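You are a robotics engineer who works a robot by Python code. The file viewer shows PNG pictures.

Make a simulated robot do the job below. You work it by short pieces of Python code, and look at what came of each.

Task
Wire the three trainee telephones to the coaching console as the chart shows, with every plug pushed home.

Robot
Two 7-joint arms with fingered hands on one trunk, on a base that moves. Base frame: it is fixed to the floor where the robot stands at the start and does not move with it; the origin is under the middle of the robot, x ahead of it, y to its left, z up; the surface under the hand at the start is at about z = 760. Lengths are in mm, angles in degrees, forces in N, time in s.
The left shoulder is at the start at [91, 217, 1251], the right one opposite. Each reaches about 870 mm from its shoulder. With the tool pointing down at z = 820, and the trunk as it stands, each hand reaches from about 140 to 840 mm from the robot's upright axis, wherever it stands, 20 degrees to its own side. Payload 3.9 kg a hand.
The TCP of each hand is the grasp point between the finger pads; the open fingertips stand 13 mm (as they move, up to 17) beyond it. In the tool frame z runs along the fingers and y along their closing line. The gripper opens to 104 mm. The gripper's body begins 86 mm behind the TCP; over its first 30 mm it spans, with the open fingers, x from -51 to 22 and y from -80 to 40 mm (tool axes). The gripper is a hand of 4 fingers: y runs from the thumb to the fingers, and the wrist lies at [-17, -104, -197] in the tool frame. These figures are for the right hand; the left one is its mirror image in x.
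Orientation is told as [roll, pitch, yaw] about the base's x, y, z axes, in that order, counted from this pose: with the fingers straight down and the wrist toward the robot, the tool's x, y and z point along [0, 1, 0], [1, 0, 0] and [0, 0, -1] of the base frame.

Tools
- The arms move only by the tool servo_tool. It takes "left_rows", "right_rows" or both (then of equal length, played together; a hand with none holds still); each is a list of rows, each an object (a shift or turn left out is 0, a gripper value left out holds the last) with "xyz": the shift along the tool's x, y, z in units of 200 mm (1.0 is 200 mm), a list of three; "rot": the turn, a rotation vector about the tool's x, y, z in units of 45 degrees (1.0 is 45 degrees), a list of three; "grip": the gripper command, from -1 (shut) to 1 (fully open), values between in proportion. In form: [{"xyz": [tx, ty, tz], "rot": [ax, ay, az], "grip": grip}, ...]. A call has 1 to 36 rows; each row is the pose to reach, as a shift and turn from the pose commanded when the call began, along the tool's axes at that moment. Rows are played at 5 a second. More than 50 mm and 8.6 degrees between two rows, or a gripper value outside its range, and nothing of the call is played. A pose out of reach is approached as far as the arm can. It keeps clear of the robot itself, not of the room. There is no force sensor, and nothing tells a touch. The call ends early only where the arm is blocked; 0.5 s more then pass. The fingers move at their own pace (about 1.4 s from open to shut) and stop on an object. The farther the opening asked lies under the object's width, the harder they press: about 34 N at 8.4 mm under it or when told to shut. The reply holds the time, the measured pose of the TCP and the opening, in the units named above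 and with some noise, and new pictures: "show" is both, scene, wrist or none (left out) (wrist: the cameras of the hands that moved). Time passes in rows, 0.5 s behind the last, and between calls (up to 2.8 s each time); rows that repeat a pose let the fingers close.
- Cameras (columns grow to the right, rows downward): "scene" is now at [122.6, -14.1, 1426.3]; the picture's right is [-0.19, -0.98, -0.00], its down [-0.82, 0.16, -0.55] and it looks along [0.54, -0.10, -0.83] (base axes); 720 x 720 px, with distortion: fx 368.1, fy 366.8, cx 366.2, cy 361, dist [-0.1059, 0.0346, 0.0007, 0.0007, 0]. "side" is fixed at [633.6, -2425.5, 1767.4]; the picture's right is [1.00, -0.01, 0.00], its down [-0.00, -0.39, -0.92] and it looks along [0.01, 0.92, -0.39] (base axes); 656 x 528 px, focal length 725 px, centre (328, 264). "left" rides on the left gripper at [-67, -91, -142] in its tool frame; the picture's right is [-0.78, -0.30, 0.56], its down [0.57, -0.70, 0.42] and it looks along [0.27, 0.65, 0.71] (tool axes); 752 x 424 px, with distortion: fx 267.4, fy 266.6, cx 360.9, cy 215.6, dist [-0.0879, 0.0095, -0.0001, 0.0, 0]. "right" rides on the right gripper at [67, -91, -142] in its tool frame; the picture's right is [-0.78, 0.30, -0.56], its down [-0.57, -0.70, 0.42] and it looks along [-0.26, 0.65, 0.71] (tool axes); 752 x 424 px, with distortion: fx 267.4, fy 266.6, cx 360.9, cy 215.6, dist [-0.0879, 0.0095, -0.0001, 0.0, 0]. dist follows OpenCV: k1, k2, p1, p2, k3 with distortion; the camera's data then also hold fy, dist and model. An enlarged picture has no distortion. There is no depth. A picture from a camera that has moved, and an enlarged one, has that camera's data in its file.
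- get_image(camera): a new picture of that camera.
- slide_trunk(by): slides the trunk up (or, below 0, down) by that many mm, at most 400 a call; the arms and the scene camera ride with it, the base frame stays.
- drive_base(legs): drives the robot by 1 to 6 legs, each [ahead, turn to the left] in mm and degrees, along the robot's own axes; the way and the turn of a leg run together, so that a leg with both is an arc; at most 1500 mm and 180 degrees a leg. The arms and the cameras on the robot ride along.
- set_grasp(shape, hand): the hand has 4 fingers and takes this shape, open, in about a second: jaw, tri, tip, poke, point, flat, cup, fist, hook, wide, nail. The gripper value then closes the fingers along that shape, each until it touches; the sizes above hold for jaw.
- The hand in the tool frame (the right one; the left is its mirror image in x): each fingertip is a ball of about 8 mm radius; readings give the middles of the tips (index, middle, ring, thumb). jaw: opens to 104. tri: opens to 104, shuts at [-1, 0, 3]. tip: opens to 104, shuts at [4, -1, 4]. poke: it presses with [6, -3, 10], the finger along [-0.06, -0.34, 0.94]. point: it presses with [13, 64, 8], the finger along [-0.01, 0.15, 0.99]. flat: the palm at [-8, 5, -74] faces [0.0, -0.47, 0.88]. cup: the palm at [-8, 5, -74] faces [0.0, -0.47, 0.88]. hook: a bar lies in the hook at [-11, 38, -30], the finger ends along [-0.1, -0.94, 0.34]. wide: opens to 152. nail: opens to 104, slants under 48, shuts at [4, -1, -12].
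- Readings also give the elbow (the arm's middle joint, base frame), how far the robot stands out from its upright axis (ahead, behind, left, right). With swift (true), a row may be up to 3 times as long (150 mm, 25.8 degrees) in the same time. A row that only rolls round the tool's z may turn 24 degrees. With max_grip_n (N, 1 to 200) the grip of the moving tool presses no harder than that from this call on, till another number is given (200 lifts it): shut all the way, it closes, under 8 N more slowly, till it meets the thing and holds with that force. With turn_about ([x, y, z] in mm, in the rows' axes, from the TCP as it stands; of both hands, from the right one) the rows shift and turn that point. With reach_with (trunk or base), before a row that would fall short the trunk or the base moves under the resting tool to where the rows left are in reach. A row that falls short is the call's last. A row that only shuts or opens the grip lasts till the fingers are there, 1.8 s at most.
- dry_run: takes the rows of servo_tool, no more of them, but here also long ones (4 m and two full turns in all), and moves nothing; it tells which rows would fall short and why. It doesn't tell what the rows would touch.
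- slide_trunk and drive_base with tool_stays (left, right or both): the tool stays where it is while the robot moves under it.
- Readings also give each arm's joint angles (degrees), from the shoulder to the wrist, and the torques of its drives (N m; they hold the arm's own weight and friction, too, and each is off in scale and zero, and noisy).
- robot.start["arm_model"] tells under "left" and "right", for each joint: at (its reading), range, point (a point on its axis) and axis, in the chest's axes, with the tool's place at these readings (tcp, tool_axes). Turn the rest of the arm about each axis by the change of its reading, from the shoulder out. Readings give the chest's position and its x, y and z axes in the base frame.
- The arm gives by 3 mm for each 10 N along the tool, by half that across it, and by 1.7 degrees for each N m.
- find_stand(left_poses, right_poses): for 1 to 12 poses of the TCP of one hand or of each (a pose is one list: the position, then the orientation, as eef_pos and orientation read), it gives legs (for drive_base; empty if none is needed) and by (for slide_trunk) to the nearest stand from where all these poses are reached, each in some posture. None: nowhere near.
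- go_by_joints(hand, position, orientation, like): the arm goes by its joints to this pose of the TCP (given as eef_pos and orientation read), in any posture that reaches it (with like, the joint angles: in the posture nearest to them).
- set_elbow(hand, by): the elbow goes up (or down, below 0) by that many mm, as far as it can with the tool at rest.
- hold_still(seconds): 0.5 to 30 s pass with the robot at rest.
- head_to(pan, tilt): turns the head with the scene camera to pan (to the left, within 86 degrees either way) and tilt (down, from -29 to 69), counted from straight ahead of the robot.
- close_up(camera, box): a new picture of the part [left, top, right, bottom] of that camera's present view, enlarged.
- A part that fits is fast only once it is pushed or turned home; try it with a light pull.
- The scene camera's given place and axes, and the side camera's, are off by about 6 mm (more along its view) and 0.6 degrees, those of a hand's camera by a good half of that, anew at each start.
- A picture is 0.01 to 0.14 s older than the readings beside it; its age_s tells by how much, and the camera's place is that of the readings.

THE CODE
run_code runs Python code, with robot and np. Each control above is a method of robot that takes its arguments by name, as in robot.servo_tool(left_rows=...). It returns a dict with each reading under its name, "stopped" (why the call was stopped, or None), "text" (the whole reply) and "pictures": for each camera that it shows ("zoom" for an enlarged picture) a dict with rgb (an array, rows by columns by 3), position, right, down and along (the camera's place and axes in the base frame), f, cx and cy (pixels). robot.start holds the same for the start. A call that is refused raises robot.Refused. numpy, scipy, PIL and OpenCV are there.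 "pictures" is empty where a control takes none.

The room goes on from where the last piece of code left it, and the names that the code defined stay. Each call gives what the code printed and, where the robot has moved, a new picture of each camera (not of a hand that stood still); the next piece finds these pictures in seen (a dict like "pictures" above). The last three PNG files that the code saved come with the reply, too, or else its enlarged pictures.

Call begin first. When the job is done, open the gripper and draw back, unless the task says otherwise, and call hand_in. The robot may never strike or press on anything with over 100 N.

Request:
begin()

```text
The code runs in /workdir/runs/start0.
t: 0.0
left_eef_pos: [495.6, 4.2, 1095.1]
left_orientation: [0.0, 0.0, -0.1]
left_finger_gap: 103.6
left_shape: jaw
left_fingertips: [[-12.0, 59.2, 2.9], [11.2, 60.0, 3.8], [34.4, 60.0, 0.5], [-0.3, -59.6, 1.5]]
left_joint angles: [90.2, 54.3, -69.1, 112.5, -113.7, 84.7, -101.4]
left_joint torques: [14.43, 4.47, 8.57, -2.4, -0.01, -0.12, 0.05]
left_elbow: [336.8, 359.5, 1307.6]
right_eef_pos: [443.2, -346.4, 1035.1]
right_orientation: [0.0, 0.0, 0.1]
right_finger_gap: 103.9
right_shape: jaw
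right_fingertips: [[11.6, 58.1, 3.2], [-11.3, 60.2, 4.0], [-35.6, 58.4, 0.2], [-0.5, -59.9, 0.8]]
right_joint angles: [5.9, 146.4, -38.6, 140.9, 27.2, -7.0, 105.0]
right_joint torques: [6.38, 7.62, 4.83, -3.86, 0.04, -0.13, 0.05]
right_elbow: [78.7, -394.4, 1462.7]
trunk travel left (down, up): [-684.0, 256.0]
robot x, y, heading: [0.4, 2.9, -0.1]
stands out: [573.0, 235.0, 419.0, 474.0]
chest position: [-0.3, -0.4, 1230.3]
chest axes: [[1.0, 0.0, -0.0002], [0.0, 1.0, 0.0001], [0.0002, -0.0001, 1.0]]
head pan, tilt: [-11.0, 56.5]
at 0 s; pictures: scene, right, left, side
```

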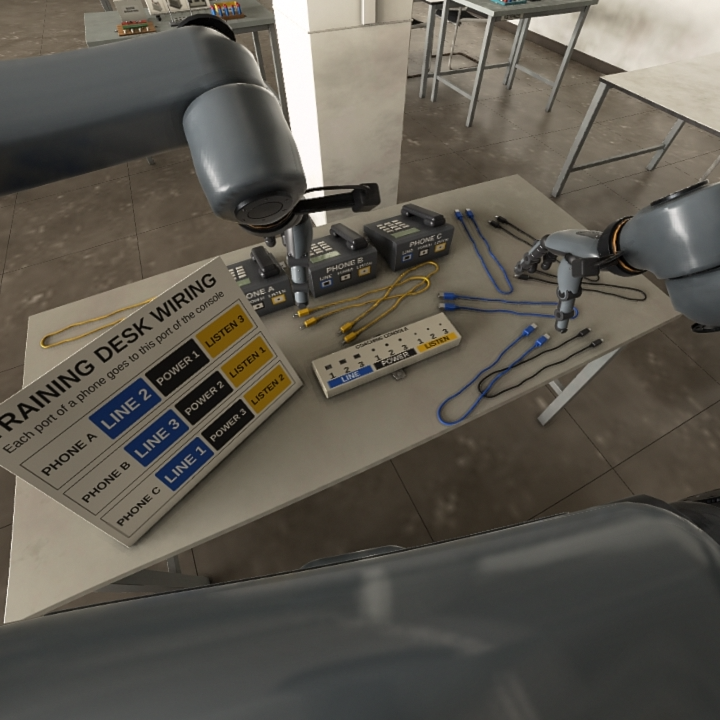

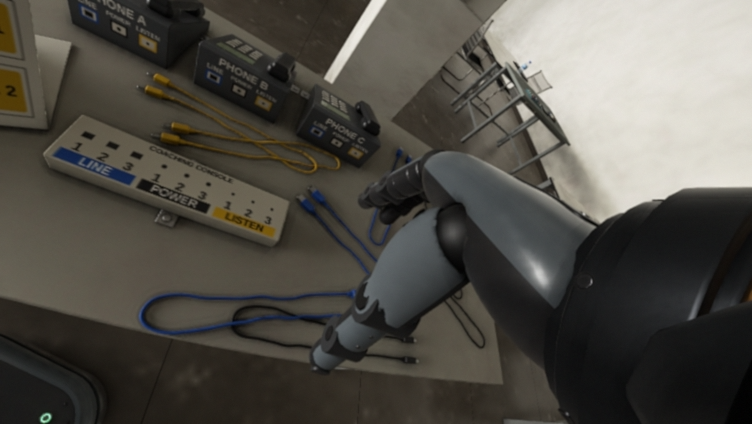

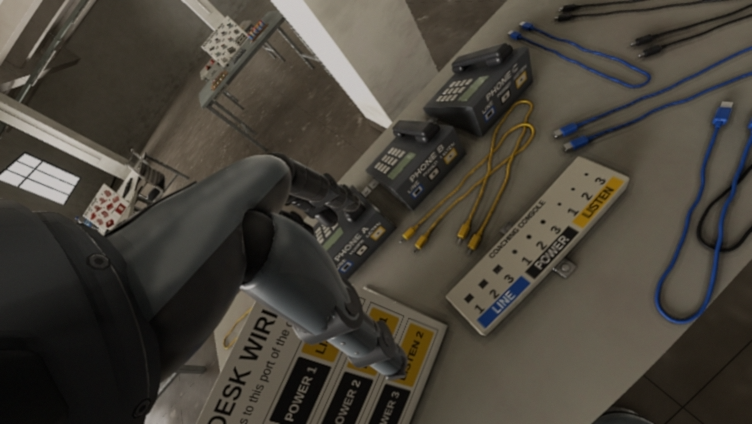

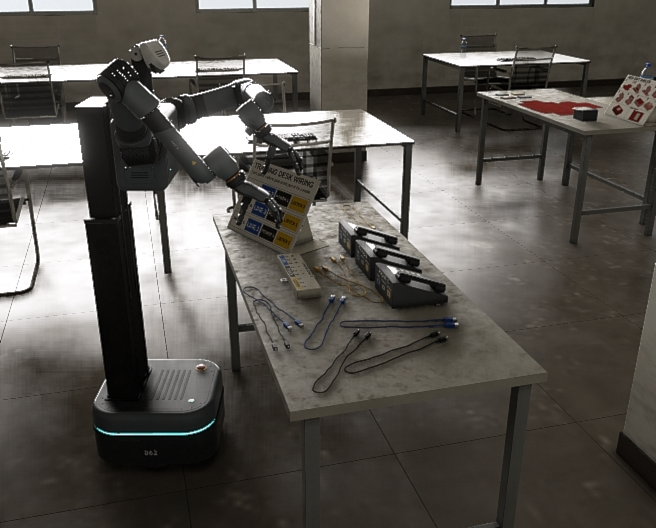

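```python
print(robot.start.keys())
import json
for k,v in robot.start.items():
    if k not in('pictures','text'): print(k, v)
for c,p in robot.start['pictures'].items():
    print(c, {k:(v if k!='rgb' else v.shape) for k,v in p.items()})
robot.close_up(camera='scene', box=[0,240,320,560])
robot.close_up(camera='scene', box=[230,170,470,410])
robot.close_up(camera='scene', box=[420,190,660,430])
```

```text
dict_keys(['stopped', 'text', 't', 'left_eef_pos', 'left_orientation', 'left_finger_gap', 'left_shape', 'left_fingertips', 'left_joint angles', 'left_joint torques', 'left_elbow', 'right_eef_pos', 'right_orientation', 'right_finger_gap', 'right_shape', 'right_fingertips', 'right_joint angles', 'right_joint torques', 'right_elbow', 'trunk travel left (down, up)', 'robot x, y, heading', 'stands out', 'chest position', 'chest axes', 'head pan, tilt', 'pictures', 'arm_model'])
stopped None
t 0.0
left_eef_pos [495.6, 4.2, 1095.1]
left_orientation [0.0, 0.0, -0.1]
left_finger_gap 103.6
left_shape jaw
left_fingertips [[-12.0, 59.2, 2.9], [11.2, 60.0, 3.8], [34.4, 60.0, 0.5], [-0.3, -59.6, 1.5]]
left_joint angles [90.2, 54.3, -69.1, 112.5, -113.7, 84.7, -101.4]
left_joint torques [14.43, 4.47, 8.57, -2.4, -0.01, -0.12, 0.05]
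left_elbow [336.8, 359.5, 1307.6]
right_eef_pos [443.2, -346.4, 1035.1]
right_orientation [0.0, 0.0, 0.1]
right_finger_gap 103.9
right_shape jaw
right_fingertips [[11.6, 58.1, 3.2], [-11.3, 60.2, 4.0], [-35.6, 58.4, 0.2], [-0.5, -59.9, 0.8]]
right_joint angles [5.9, 146.4, -38.6, 140.9, 27.2, -7.0, 105.0]
right_joint torques [6.38, 7.62, 4.83, -3.86, 0.04, -0.13, 0.05]
right_elbow [78.7, -394.4, 1462.7]
trunk travel left (down, up) [-684.0, 256.0]
robot x, y, heading [0.4, 2.9, -0.1]
stands out [573.0, 235.0, 419.0, 474.0]
chest position [-0.3, -0.4, 1230.3]
chest axes [[1.0, 0.0, -0.0002], [0.0, 1.0, 0.0001], [0.0002, -0.0001, 1.0]]
head pan, tilt [-11.0, 56.5]
arm_model {'left': {'at': [90.23, 54.32, -69.07, 112.51, -113.75, 84.66, -101.45], 'range': [[-66.0, 170.0], [-23.0, 147.0], [-147.0, 147.0], [2.0, 144.0], [-164.0, 164.0], [-115.0, 115.0], [-172.0, 172.0]], 'point': [[69.8, 153.6, 0.1], [90.3, 217.1, 19.8], [159.5, 267.0, 35.5], [337.6, 359.2, 76.0], [389.3, 259.3, 87.2], [390.8, 20.9, 61.3], [423.9, 20.9, 17.3]], 'axis': [[0.0, -0.9554, -0.2954], [-0.0042, -0.2954, 0.9554], [-0.7972, -0.5758, -0.1816], [0.2196, 0.0036, -0.9756], [-0.2143, 0.9758, -0.0446], [0.7828, 0.1989, 0.5897], [-0.6017, -0.0002, 0.7987]], 'slides': [False, False, False, False, False, False, False], 'tcp': [495.2, 4.1, -135.3], 'tool_axes': [[-0.0004, 1.0, -0.0001], [1.0, 0.0004, -0.0002], [-0.0002, -0.0001, -1.0]]}, 'right': {'at': [5.93, 146.43, -38.63, 140.95, 27.21, -7.02, 105.03], 'range': [[-66.0, 170.0], [-23.0, 147.0], [-147.0, 147.0], [2.0, 144.0], [-164.0, 164.0], [-115.0, 115.0], [-172.0, 172.0]], 'point': [[69.8, -153.4, 0.1], [71.9, -222.9, 0.2], [66.3, -271.0, 72.2], [77.6, -397.9, 232.3], [157.9, -406.8, 153.2], [337.9, -363.5, 0.8], [371.0, -363.5, -43.1]], 'axis': [[0.0, -0.9553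, 0.2956], [-0.9946, -0.0305, -0.0989], [-0.0655, -0.5539, 0.83], [0.5584, 0.669, 0.4905], [0.5719, 0.1179, -0.8118], [0.7714, 0.2594, 0.5811], [0.6017, 0.0, -0.7987]], 'slides': [False, False, False, False, False, False, False], 'tcp': [442.3, -346.8, -195.7], 'tool_axes': [[0.0, 1.0, 0.0], [1.0, 0.0, -0.0001], [-0.0001, 0.0, -1.0]]}}
scene {'position': array([ 122.6,  -14.1, 1426.3]), 'right': array([-1.902e-01, -9.818e-01, -1.000e-04]), 'down': array([-0.8189,  0.1586, -0.5515]), 'along': array([ 0.5415, -0.1048, -0.8342]), 'f': 368.1, 'cx': 366.2, 'cy': 361.0, 'fy': 366.8, 'dist': array([-0.1059,  0.0346,  0.0007,  0.0007,  0.    ]), 'model': 'radial', 'age_s': 0.034, 'rgb': (720, 720, 3)}
right {'position': array([ 352.7, -280.4, 1178.1]), 'right': array([ 0.2972, -0.7756,  0.5569]), 'down': array([-0.7011, -0.5732, -0.4241]), 'along': array([ 0.6482, -0.2643, -0.7141]), 'f': 267.4, 'cx': 360.9, 'cy': 215.6, 'fy': 266.6, 'dist': array([-0.0879,  0.0095, -0.0001,  0.    ,  0.    ]), 'model': 'radial', 'age_s': 0.024, 'rgb': (424, 752, 3)}
left {'position': array([ 405.2,  -62.8, 1239.1]), 'right': array([-0.2953, -0.7757, -0.5578]), 'down': array([-0.7023,  0.5721, -0.4236]), 'along': array([ 0.6477,  0.2666, -0.7138]), 'f': 267.4, 'cx': 360.9, 'cy': 215.6, 'fy': 266.6, 'dist': array([-0.0879,  0.0095, -0.0001,  0.    ,  0.    ]), 'model': 'radial', 'age_s': 0.048, 'rgb': (424, 752, 3)}
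side {'position': array([  633.6, -2425.5,  1767.4]), 'right': array([ 1.   , -0.007,  0.   ]), 'down': array([-0.0027, -0.3878, -0.9217]), 'along': array([ 0.0065,  0.9217, -0.3878]), 'f': 725.3, 'cx': 328.0, 'cy': 264.0, 'age_s': 0.056, 'rgb': (528, 656, 3)}
at 0 s; pictures: 002_zoom.png, 003_zoom.png, 004_zoom.png
```

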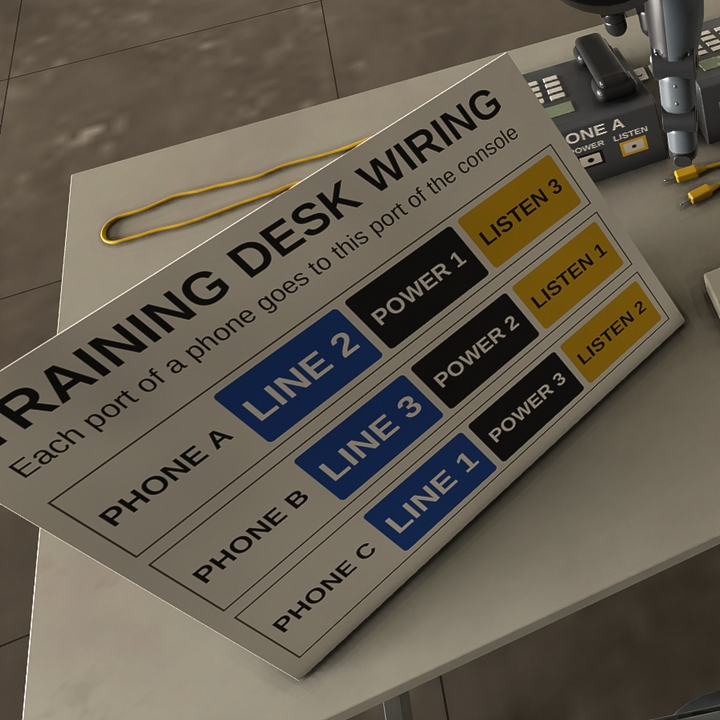

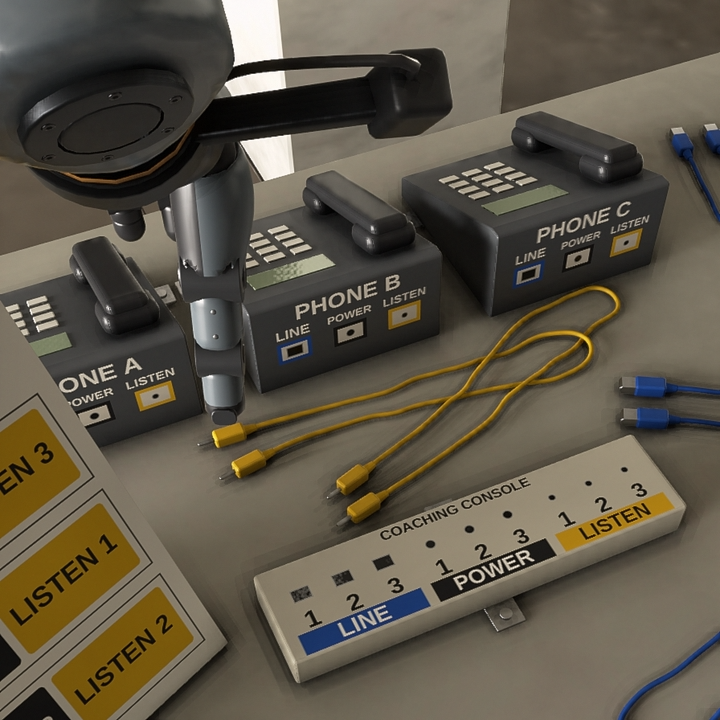

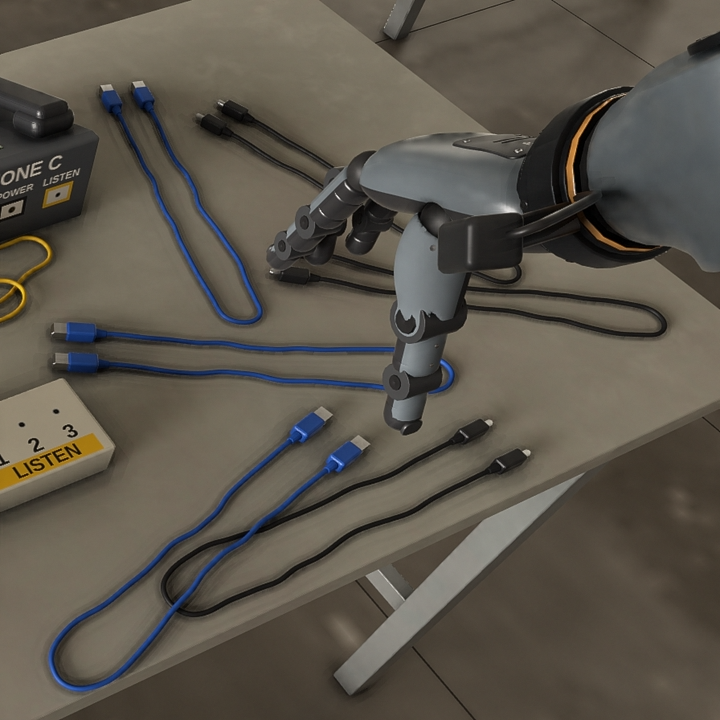

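```python
import time, cv2, os
from scipy.spatial.transform import Rotation as Rot
from PIL import Image, ImageDraw
np.set_printoptions(precision=2, suppress=True, linewidth=160)
R0=np.array([[0,1,0],[1,0,0],[0,0,-1.]]).T
def ori2R(o): return Rot.from_euler('xyz',o,degrees=True).as_matrix()@R0
def R2ori(R): return Rot.from_matrix(R@R0.T).as_euler('xyz',degrees=True)
def camR(p):
    M=np.stack([p['right'],p['down'],p['along']],1)
    u,s,vt=np.linalg.svd(M); return u@vt
def K(p): return np.array([[p['f'],0,p['cx']],[0,p.get('fy',p['f']),p['cy']],[0,0,1.]])
def D(p): return np.array(p.get('dist',np.zeros(5)),float)
def ray(p,uv):
    n=cv2.undistortPointsIter(np.array([[uv]],float),K(p),D(p),None,None,(3,100,1e-9))[0,0]
    d=camR(p)@np.array([n[0],n[1],1.]); return np.array(p['position'],float), d/np.linalg.norm(d)
def onz(p,uv,z):
    o,d=ray(p,uv); return o+d*(z-o[2])/d[2]
def onplane(p,uv,P,n):
    o,d=ray(p,uv); return o+d*((np.array(P)-o)@n)/(d@n)
def proj(p,X):
    X=np.atleast_2d(np.array(X,float)); c=(X-p['position'])@camR(p)
    uv,_=cv2.projectPoints(c,np.zeros(3),np.zeros(3),K(p),D(p)); return uv[:,0].squeeze()
def tri(obs):
    A=np.zeros((3,3));b=np.zeros(3);rs=[]
    for p,uv in obs:
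        o,d=ray(p,uv);M=np.eye(3)-np.outer(d,d);A+=M;b+=M@o;rs.append((o,M))
    X=np.linalg.solve(A,b); return X,np.array([np.linalg.norm(M@(X-o)) for o,M in rs])
S0=robot.start['pictures']
sc=S0['scene']
for n,uv in dict(tl=(29,316),bl=(5,622),front=(350,473),fr=(682,316),tr=(517,174),conFL=(330,397),conFR=(458,345),phC_bl=(394,275),phC_br=(448,256),phB_bl=(316,300),phB_br=(376,281),chart_r=(303,383),chart_l=(133,545),yel=(42,345)).items():
    print(n,onz(sc,uv,760))
print(os.listdir('.'))
```

```text
tl [856.97 725.74 760.  ]
bl [181.96 549.7  760.  ]
front [320.02 -22.2  760.  ]
fr [ 538.32 -911.01  760.  ]
tr [1227.51 -764.57  760.  ]
conFL [482.37  -8.43 760.  ]
conFR [ 558.4  -308.74  760.  ]
phC_bl [ 804.4  -219.35  760.  ]
phC_br [ 850.57 -381.81  760.  ]
phB_bl [755.29 -11.14 760.  ]
phB_br [ 791.5  -169.04  760.  ]
chart_r [525.89  42.7  760.  ]
chart_l [260.42 364.9  760.  ]
yel [749.66 659.43 760.  ]
['now.json', '.link', '.new', '.mark', '.shown', 'printed.txt', 'pics']
at 0 s; pictures: none, as the robot has not moved
```

```python
z1=robot.close_up(camera='side', box=[200,140,470,410])['pictures']['zoom']
z2=robot.close_up(camera='right', box=[40,90,200,230])['pictures']['zoom']
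z3=robot.close_up(camera='right', box=[130,30,290,180])['pictures']['zoom']
print({k:(v if k!='rgb' else v.shape) for k,v in z2.items()})
sd=S0['side']
print(tri([(sc,(225,257)),(sd,(320,181))]))
print(tri([(sc,(303,383)),(sd,(291,253))]))
print(tri([(sc,(133,545)),(sd,(228,229))]))
```

```text
{'position': array([ 352.7, -280.4, 1178.1]), 'right': array([ 0.3 , -0.78,  0.56]), 'down': array([-0.7 , -0.57, -0.42]), 'along': array([ 0.65, -0.26, -0.71]), 'f': 680.9, 'cx': 1069.5, 'cy': 378.0, 'age_s': 0.024, 'rgb': (421, 752, 3)}
(array([ 624.55,  123.78, 1025.74]), array([3.82, 3.82]))
(array([516.14,  41.2 , 774.27]), array([0.98, 0.98]))
(array([253.  , 364.7 , 753.53]), array([8.94, 8.94]))
at 0 s; pictures: 005_zoom.png, 006_zoom.png, 007_zoom.png
```

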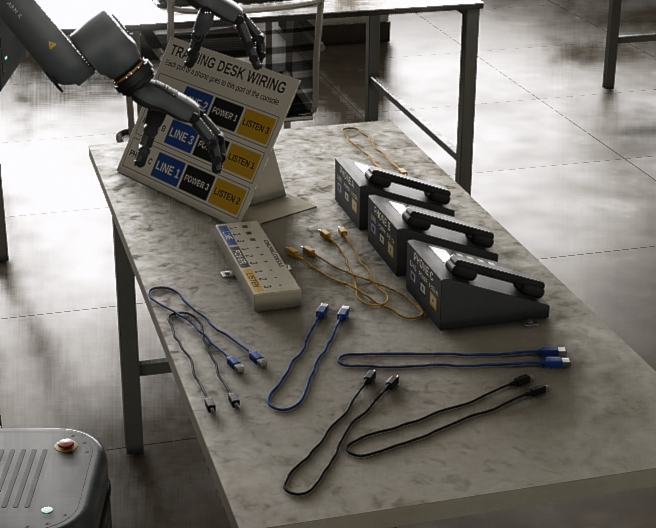

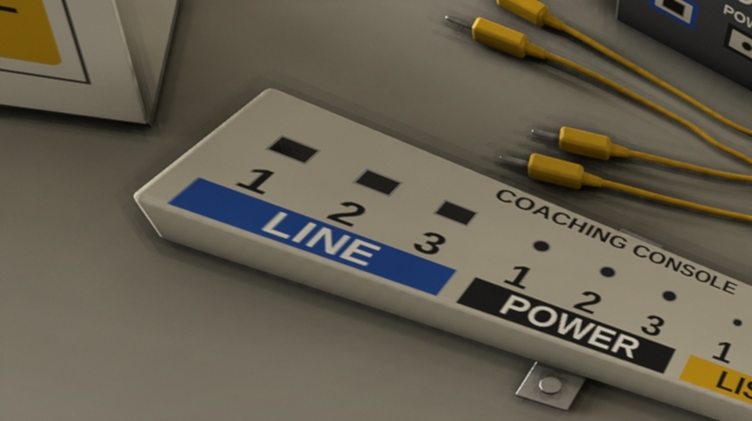

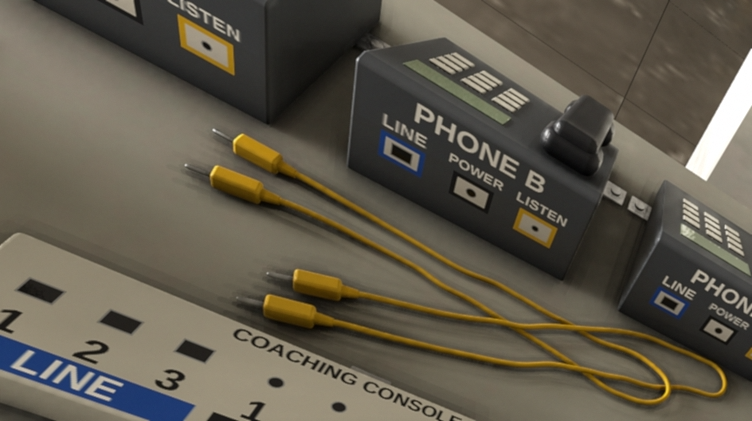

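```python
from scipy.spatial.transform import Slerp
ST={'last':robot.start}
CMD={}
def meas(h,r=None):
    r=r or ST['last']; return np.array(r[h+'_eef_pos'],float), ori2R(r[h+'_orientation'])
def sync(h=None):
    for k in ([h] if h else ['left','right']): CMD[k]=meas(k)
sync()
def upd(r):
    if 'left_eef_pos' in r: ST['last']=r
    if r.get('stopped'): print('STOPPED:',r['stopped'])
    return r
def mkrows(h,wps,step=25,astep=6,start=None):
    # wps: list of (pos,R,grip)
    p,R=start or CMD[h]; out=[]
    for w in wps:
        P=p if w[0] is None else np.array(w[0],float); Q=R if w[1] is None else w[1]; g=w[2] if len(w)>2 else None
        rv=Rot.from_matrix(R.T@Q).as_rotvec()
        n=int(max(1,np.ceil(np.linalg.norm(P-p)/step),np.ceil(np.degrees(np.linalg.norm(rv))/astep)))
        for i in range(1,n+1):
            out.append((p+(P-p)*i/n,R@Rot.from_rotvec(rv*i/n).as_matrix(),g))
        p,R=P,Q
    return out
def torows(h,poses):
    p0,Rr=CMD[h]; rows=[]
    for P,Q,g in poses:
        d={'xyz':(Rr.T@(P-p0)/200).tolist(),'rot':(Rot.from_matrix(Rr.T@Q).as_rotvec(degrees=True)/45).tolist()}
        if g is not None: d['grip']=float(g)
        rows.append(d)
    return rows
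def play(h,poses,**kw):
    r=None
    for i in range(0,len(poses),24):
        ch=poses[i:i+24]
        r=upd(robot.servo_tool(**{h+'_rows':torows(h,ch)},**kw))
        CMD[h]=(ch[-1][0],ch[-1][1])
        p,R=meas(h); e=np.linalg.norm(p-CMD[h][0]); ea=np.degrees(Rot.from_matrix(R.T@CMD[h][1]).magnitude())
        if r.get('stopped') or e>12 or ea>6:
            print('OFF',h,e,ea); print(r['text'][:600]); sync(h); r['bad']=True; return r
    return r
def move(h,pos=None,R=None,grip=None,step=25,astep=6,**kw):
    return play(h,mkrows(h,[(pos,R,grip)],step,astep),**kw)
def dry(h,wps):
    return robot.dry_run(**{h+'_rows':torows(h,[(np.array(w[0],float),w[1],None) for w in wps])})
def gj(h,pos,R,like=None):
    kw={} if like is None else {'like':list(map(float,like))}
    r=upd(robot.go_by_joints(hand=h,position=list(map(float,pos)),orientation=list(map(float,R2ori(R))),**kw))
    CMD[h]=(np.array(pos,float),R); return r
def st(h=None):
    r=ST['last']
    for k in ([h] if h else ['left','right']):
        print(k,r[k+'_eef_pos'],r[k+'_orientation'],'gap',r[k+'_finger_gap'],'q',r[k+'_joint angles'],'elb',r[k+'_elbow'])
    print('t',r['t'],'base',r['robot x, y, heading'],'chest',r['chest position'],'head',r['head pan, tilt'])
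print(dry('left',[((480,100,1180),R0),((400,350,1200),ori2R([0,0,30])),((300,520,1200),ori2R([0,0,50]))])['text'])
```

```text
every row is in reach
left fingertips at the last pose, as now bent (base frame): [[346.0, 557.0, 1198.0], [329.0, 573.0, 1197.0], [310.0, 588.0, 1201.0], [260.0, 473.0, 1200.0]]
at 0 s; pictures: scene, side
```

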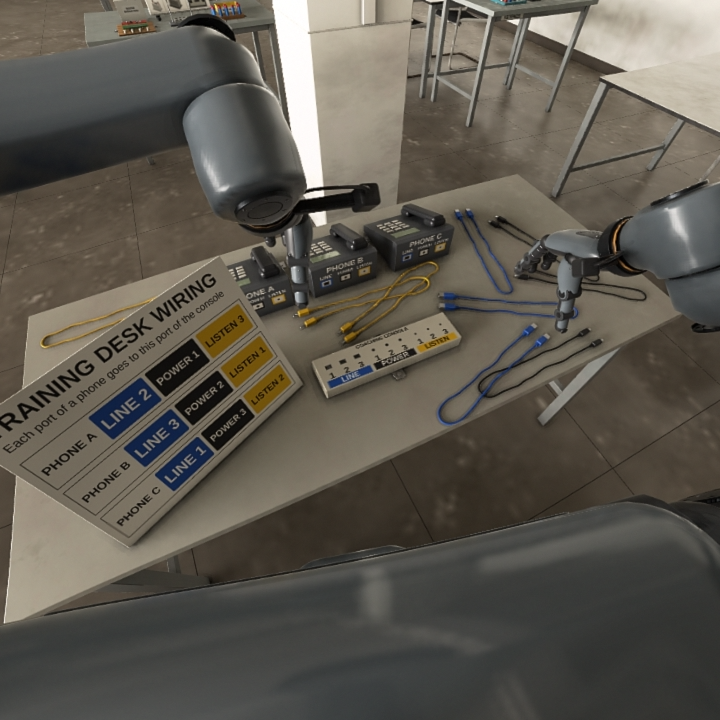

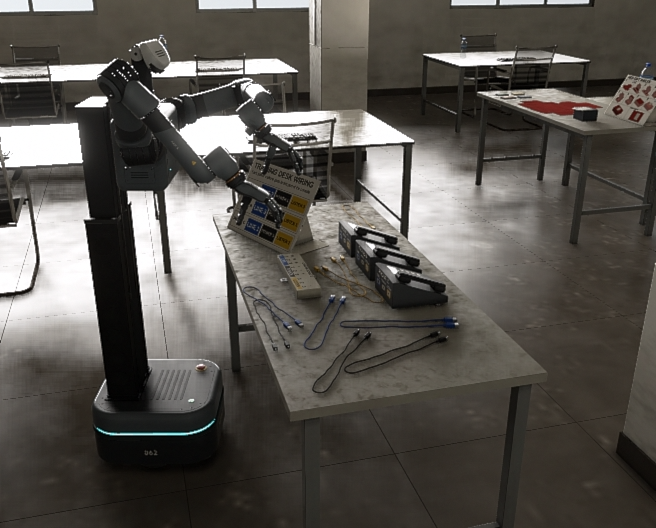

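```python
r=play('left',mkrows('left',[((490,20,1180),R0),((400,350,1200),ori2R([0,0,30])),((300,520,1200),ori2R([0,0,50]))],step=35))
st()
```

```text
OFF left 78.9603698066315 7.900631883104855
t: 4.3
left_eef_pos: [339.6, 451.7, 1198.7]
left_orientation: [-0.1, 0.0, 42.1]
left_finger_gap: 103.6
left_shape: jaw
left_fingertips: [[-12.0, 59.2, 2.9], [11.2, 60.0, 3.8], [34.4, 60.0, 0.5], [-0.3, -59.6, 1.5]]
left_joint angles: [119.1, 146.5, -90.2, 129.1, -98.7, 92.1, -136.4]
left_joint torques: [1.03, -5.16, 6.68, -3.3, 0.24, -0.55, 0.02]
left_elbow: [-52.1, 470.2, 1256.3]
left hand out of reach, approached as far as the arm can: row 17 (row 17: joint 2 at its end (1 is at the shoulder); short by 13.0 mm and 1.0 degrees)
right_eef_pos: [443.0, -346.9, 1034.7]
right_orientation: [0.0, 0
left [339.6, 451.7, 1198.7] [-0.1, 0.0, 42.1] gap 103.6 q [119.1, 146.5, -90.2, 129.1, -98.7, 92.1, -136.4] elb [-52.1, 470.2, 1256.3]
right [443.0, -346.9, 1034.7] [0.0, 0.0, 0.1] gap 103.9 q [6.0, 147.0, -38.6, 140.9, 27.5, -6.6, 105.1] elb [74.4, -394.5, 1463.3]
t 4.3 base [0.4, 2.9, -0.1] chest [0.4, 0.2, 1228.8] head [-11.0, 56.5]
at 4 s; pictures: scene, left, side
```

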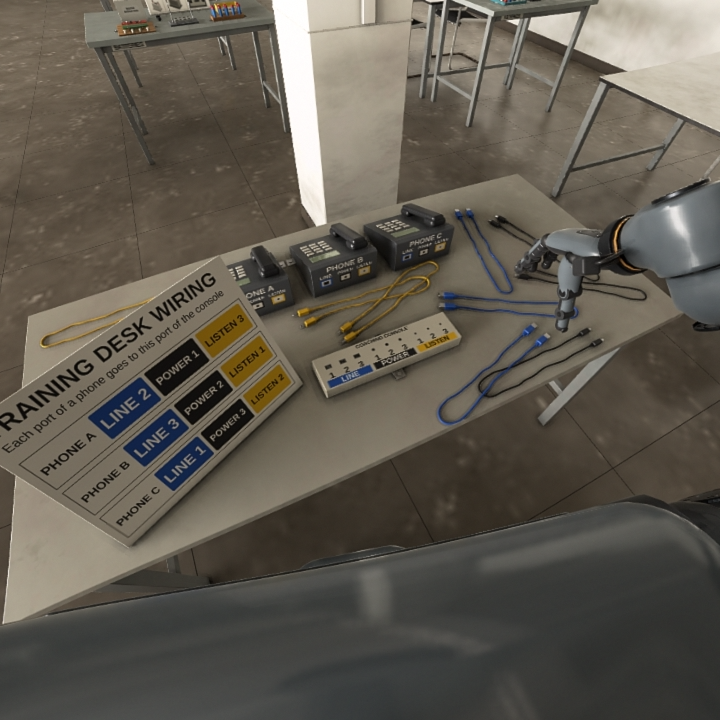

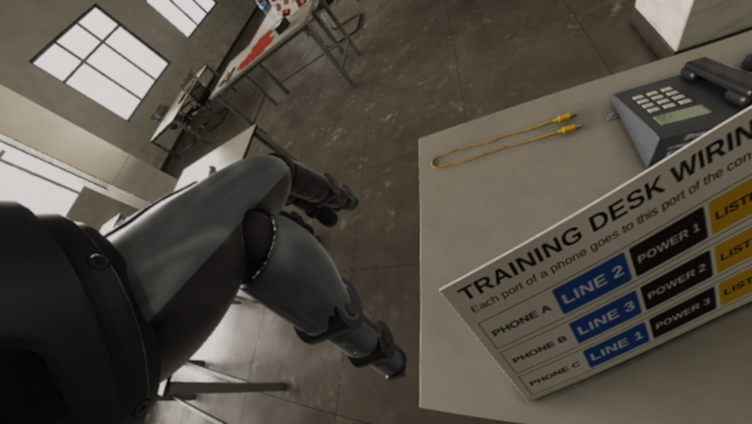

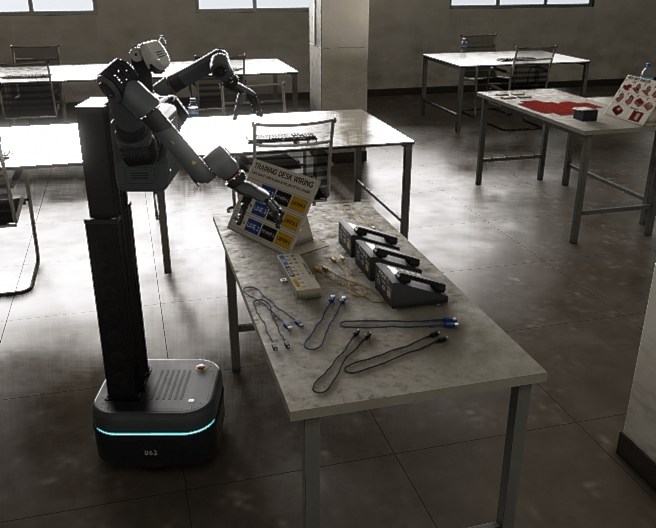

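```python
def zoom(cam,c,w,h=None):
    W,H={'scene':(720,720),'side':(656,528),'left':(752,424),'right':(752,424)}[cam]
    h=h or w*H/W
    l=min(max(c[0]-w/2,0),W-w); t=min(max(c[1]-h/2,0),H-h)
    return robot.close_up(camera=cam,box=[int(round(l)),int(round(t)),int(round(l+w)),int(round(t+h))])['pictures']['zoom']
zA=zoom('scene',(340,300),120)
zB=zoom('scene',(390,355),160)
zC=zoom('scene',(560,345),120)
```

```text
at 4 s; pictures: 012_zoom.png, 013_zoom.png, 014_zoom.png
```

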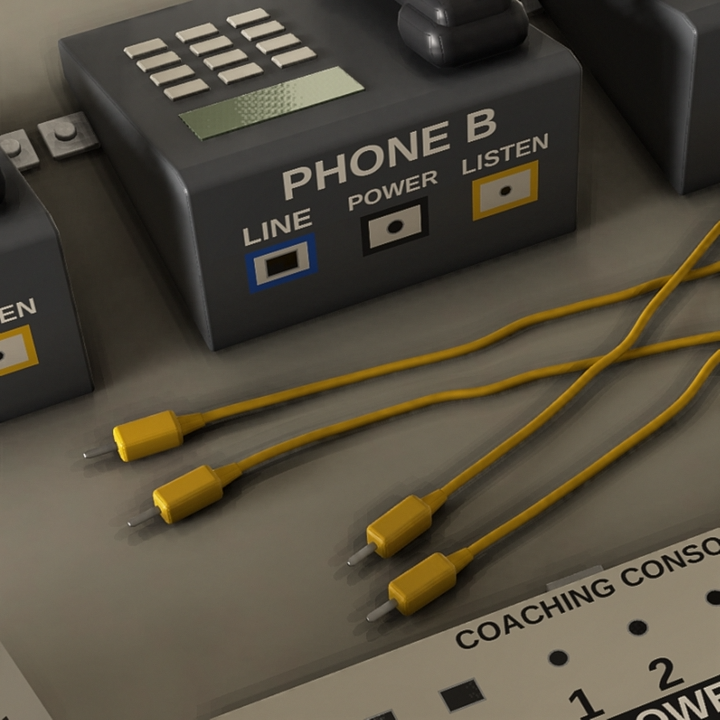

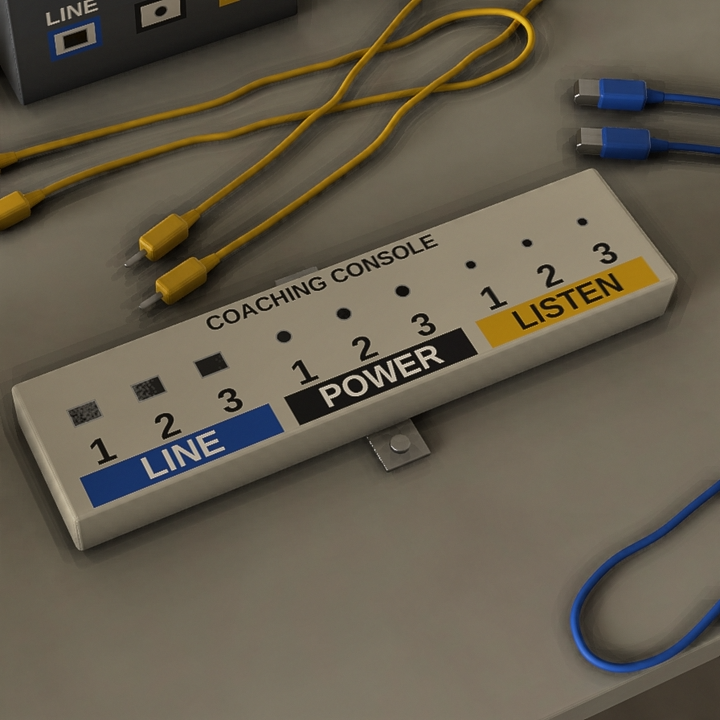

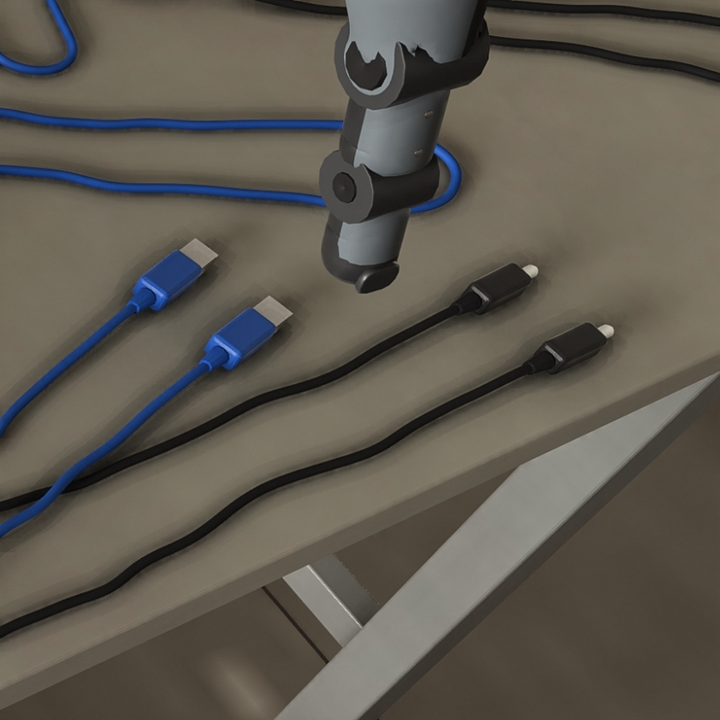

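```python
a=[(85,413),(149,388),(211,364),(284,337),(344,314),(402,291),(471,265)]
b=[(293,150),(378,182),(456,213),(541,246),(607,272),(669,296),(737,322)]
for u,v in zip(a,b): print(tri([(zB,u),(z2,v)]))
for u,v in zip([(283,263),(395,227),(505,190),(215,351),(577,232),(185,180)],[(401,154),(471,192),(535,228),(349,168),(567,279),(358,58)]): print(tri([(zA,u),(z3,v)]))
print('console corner top FL',tri([(zB,(77,519)),(z2,(136,197))]), 'bottom', tri([(zB,(82,550)),(z2,(161,236))]))
print('yellow', [onz(zA,u,766) for u in [(84,458),(119,445),(178,430),(205,420)]])
print('blue', [onz(zC,u,770) for u in [(196,238),(219,256),(178,253),(202,271),(140,281),(165,301)]])
print('black', [onz(zC,u,766) for u in [(612,329),(600,335),(552,357),(527,370)]])
```

```text
(array([531.89, -16.23, 788.45]), array([3.42, 3.42]))
(array([540.21, -47.27, 788.8 ]), array([2.98, 2.98]))
(array([548.56, -78.07, 788.19]), array([2.89, 2.89]))
(array([ 558.01, -114.88,  788.12]), array([2.29, 2.29]))
(array([ 566.01, -145.91,  788.17]), array([2.08, 2.08]))
(array([ 574.8 , -176.8 ,  787.46]), array([1.92, 1.92]))
(array([ 584.13, -213.73,  788.05]), array([1.33, 1.33]))
(array([763.02, -42.56, 797.47]), array([3.39, 3.39]))
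(array([776.36, -90.29, 797.1 ]), array([2.52, 2.52]))
(array([ 789.31, -138.53,  797.04]), array([2.43, 2.43]))
(array([757.54, -10.02, 758.43]), array([3.65, 3.65]))
(array([ 803.53, -172.82,  757.59]), array([0.15, 0.15]))
(array([757.86,  -9.13, 849.47]), array([5.11, 5.11]))
console corner top FL (array([478.45,  -5.43, 786.66]), array([3.35, 3.35])) bottom (array([478.04,  -5.17, 758.1 ]), array([3.4, 3.4]))
yellow [array([707.82,  47.73, 766.  ]), array([711.95,  33.45, 766.  ]), array([715.35,   9.48, 766.  ]), array([718.57,  -1.75, 766.  ])]
blue [array([ 578.25, -502.27,  770.  ]), array([ 567.46, -507.37,  770.  ]), array([ 572.18, -491.4 ,  770.  ]), array([ 561.41, -496.94,  770.  ]), array([ 561.38, -469.63,  770.  ]), array([ 549.73, -475.2 ,  770.  ])]
black [array([ 504.32, -650.05,  766.  ]), array([ 502.47, -643.59,  766.  ]), array([ 496.08, -618.55,  766.  ]), array([ 492.09, -605.25,  766.  ])]
at 4 s; pictures: none, as the robot has not moved
```

```python
def grip(h,g,n=1,**kw):
    return play(h,[(CMD[h][0],CMD[h][1],g)]*n,**kw)
def g_of(mm): return mm/104*2-1
def zat(cam,X,w,h=None,base=None):
    p=base or robot.get_image(camera=cam)['pictures'][cam]
    return zoom(cam,proj(p,X),w,h)
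def sheet(ims,name,cols=None,size=None):
    ims=[i['rgb'] if isinstance(i,dict) else i for i in ims]
    if size: ims=[cv2.resize(np.ascontiguousarray(i),(int(i.shape[1]*size/i.shape[0]),size),interpolation=cv2.INTER_AREA) for i in ims]
    cols=cols or len(ims); H=max(i.shape[0] for i in ims); W=max(i.shape[1] for i in ims)
    out=np.zeros((H*((len(ims)+cols-1)//cols),W*cols,3),np.uint8)
    for k,i in enumerate(ims): out[(k//cols)*H:(k//cols)*H+i.shape[0],(k%cols)*W:(k%cols)*W+i.shape[1]]=i
    Image.fromarray(out).save(name)
sync('right')
HS={}
for shp in ['tip','nail','tri']:
    r=upd(robot.set_grasp(shape=shp,hand='right')); print(shp,'open',r['right_fingertips'],r['right_finger_gap'])
    for mm in (30,14,0):
        r=grip('right',g_of(mm),2); print(shp,mm,r['right_fingertips'],r['right_finger_gap'])
        if mm==14:
            p,R=meas('right')
            HS[shp]=[zat('side',p+R@[0,-20,-60],110),zat('scene',p+R@[0,-20,-50],200),zat('right',p+R@[0,0,-20],330,260)]
    sheet(HS[shp],f'hand_{shp}.png',size=500)
```

```text
tip open [[12.3, 58.7, 2.2], [-10.9, -3.2, -44.3], [-29.7, -7.3, -52.7], [-0.5, -59.9, 0.8]] 98.2
tip 30 [[9.5, 19.9, 4.4], [-11.0, -2.6, -45.9], [-29.5, -7.3, -53.1], [0.1, -23.5, 3.6]] 26.9
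tip 14 [[8.5, 12.8, 4.1], [-11.0, -2.6, -45.9], [-29.5, -7.3, -53.1], [0.0, -13.6, 2.9]] 11.9
tip 0 [[6.0, -13.0, -4.2], [-11.4, -0.7, -50.8], [-29.9, -7.0, -59.1], [-5.1, 7.0, -3.6]] 0.2
nail open [[11.7, 54.4, 3.8], [-11.4, -2.4, -46.6], [-30.7, -6.9, -54.1], [-1.2, -51.7, 3.3]] 91.0
nail 30 [[8.9, 20.5, -11.7], [-11.4, -2.4, -46.6], [-30.7, -6.9, -54.1], [0.4, -23.9, -12.9]] 30.3
nail 14 [[7.6, 11.9, -11.7], [-11.4, -2.4, -46.6], [-30.7, -6.9, -54.1], [1.2, -14.4, -14.5]] 13.4
nail 0 [[7.1, 1.7, -13.6], [-10.3, -2.7, -47.4], [-30.4, -6.4, -56.5], [-1.3, -5.7, -13.6]] 0.0
tri open [[12.0, 54.6, 3.8], [-11.0, 56.9, 4.2], [-30.2, -7.0, -54.9], [-0.7, -56.5, 1.5]] 93.1
tri 30 [[8.8, 23.1, 3.7], [-10.9, 23.1, 2.6], [-29.4, -7.0, -53.9], [0.3, -22.7, 2.1]] 30.7
tri 14 [[7.9, 12.9, 4.1], [-11.1, 12.0, 3.8], [-29.7, -6.3, -54.7], [0.3, -10.3, 2.2]] 11.3
tri 0 [[7.0, 4.5, 4.4], [-11.8, -0.7, 1.8], [-30.2, -6.6, -58.3], [0.4, -0.8, 1.3]] 0.0
at 23 s; pictures: scene, right, side
```

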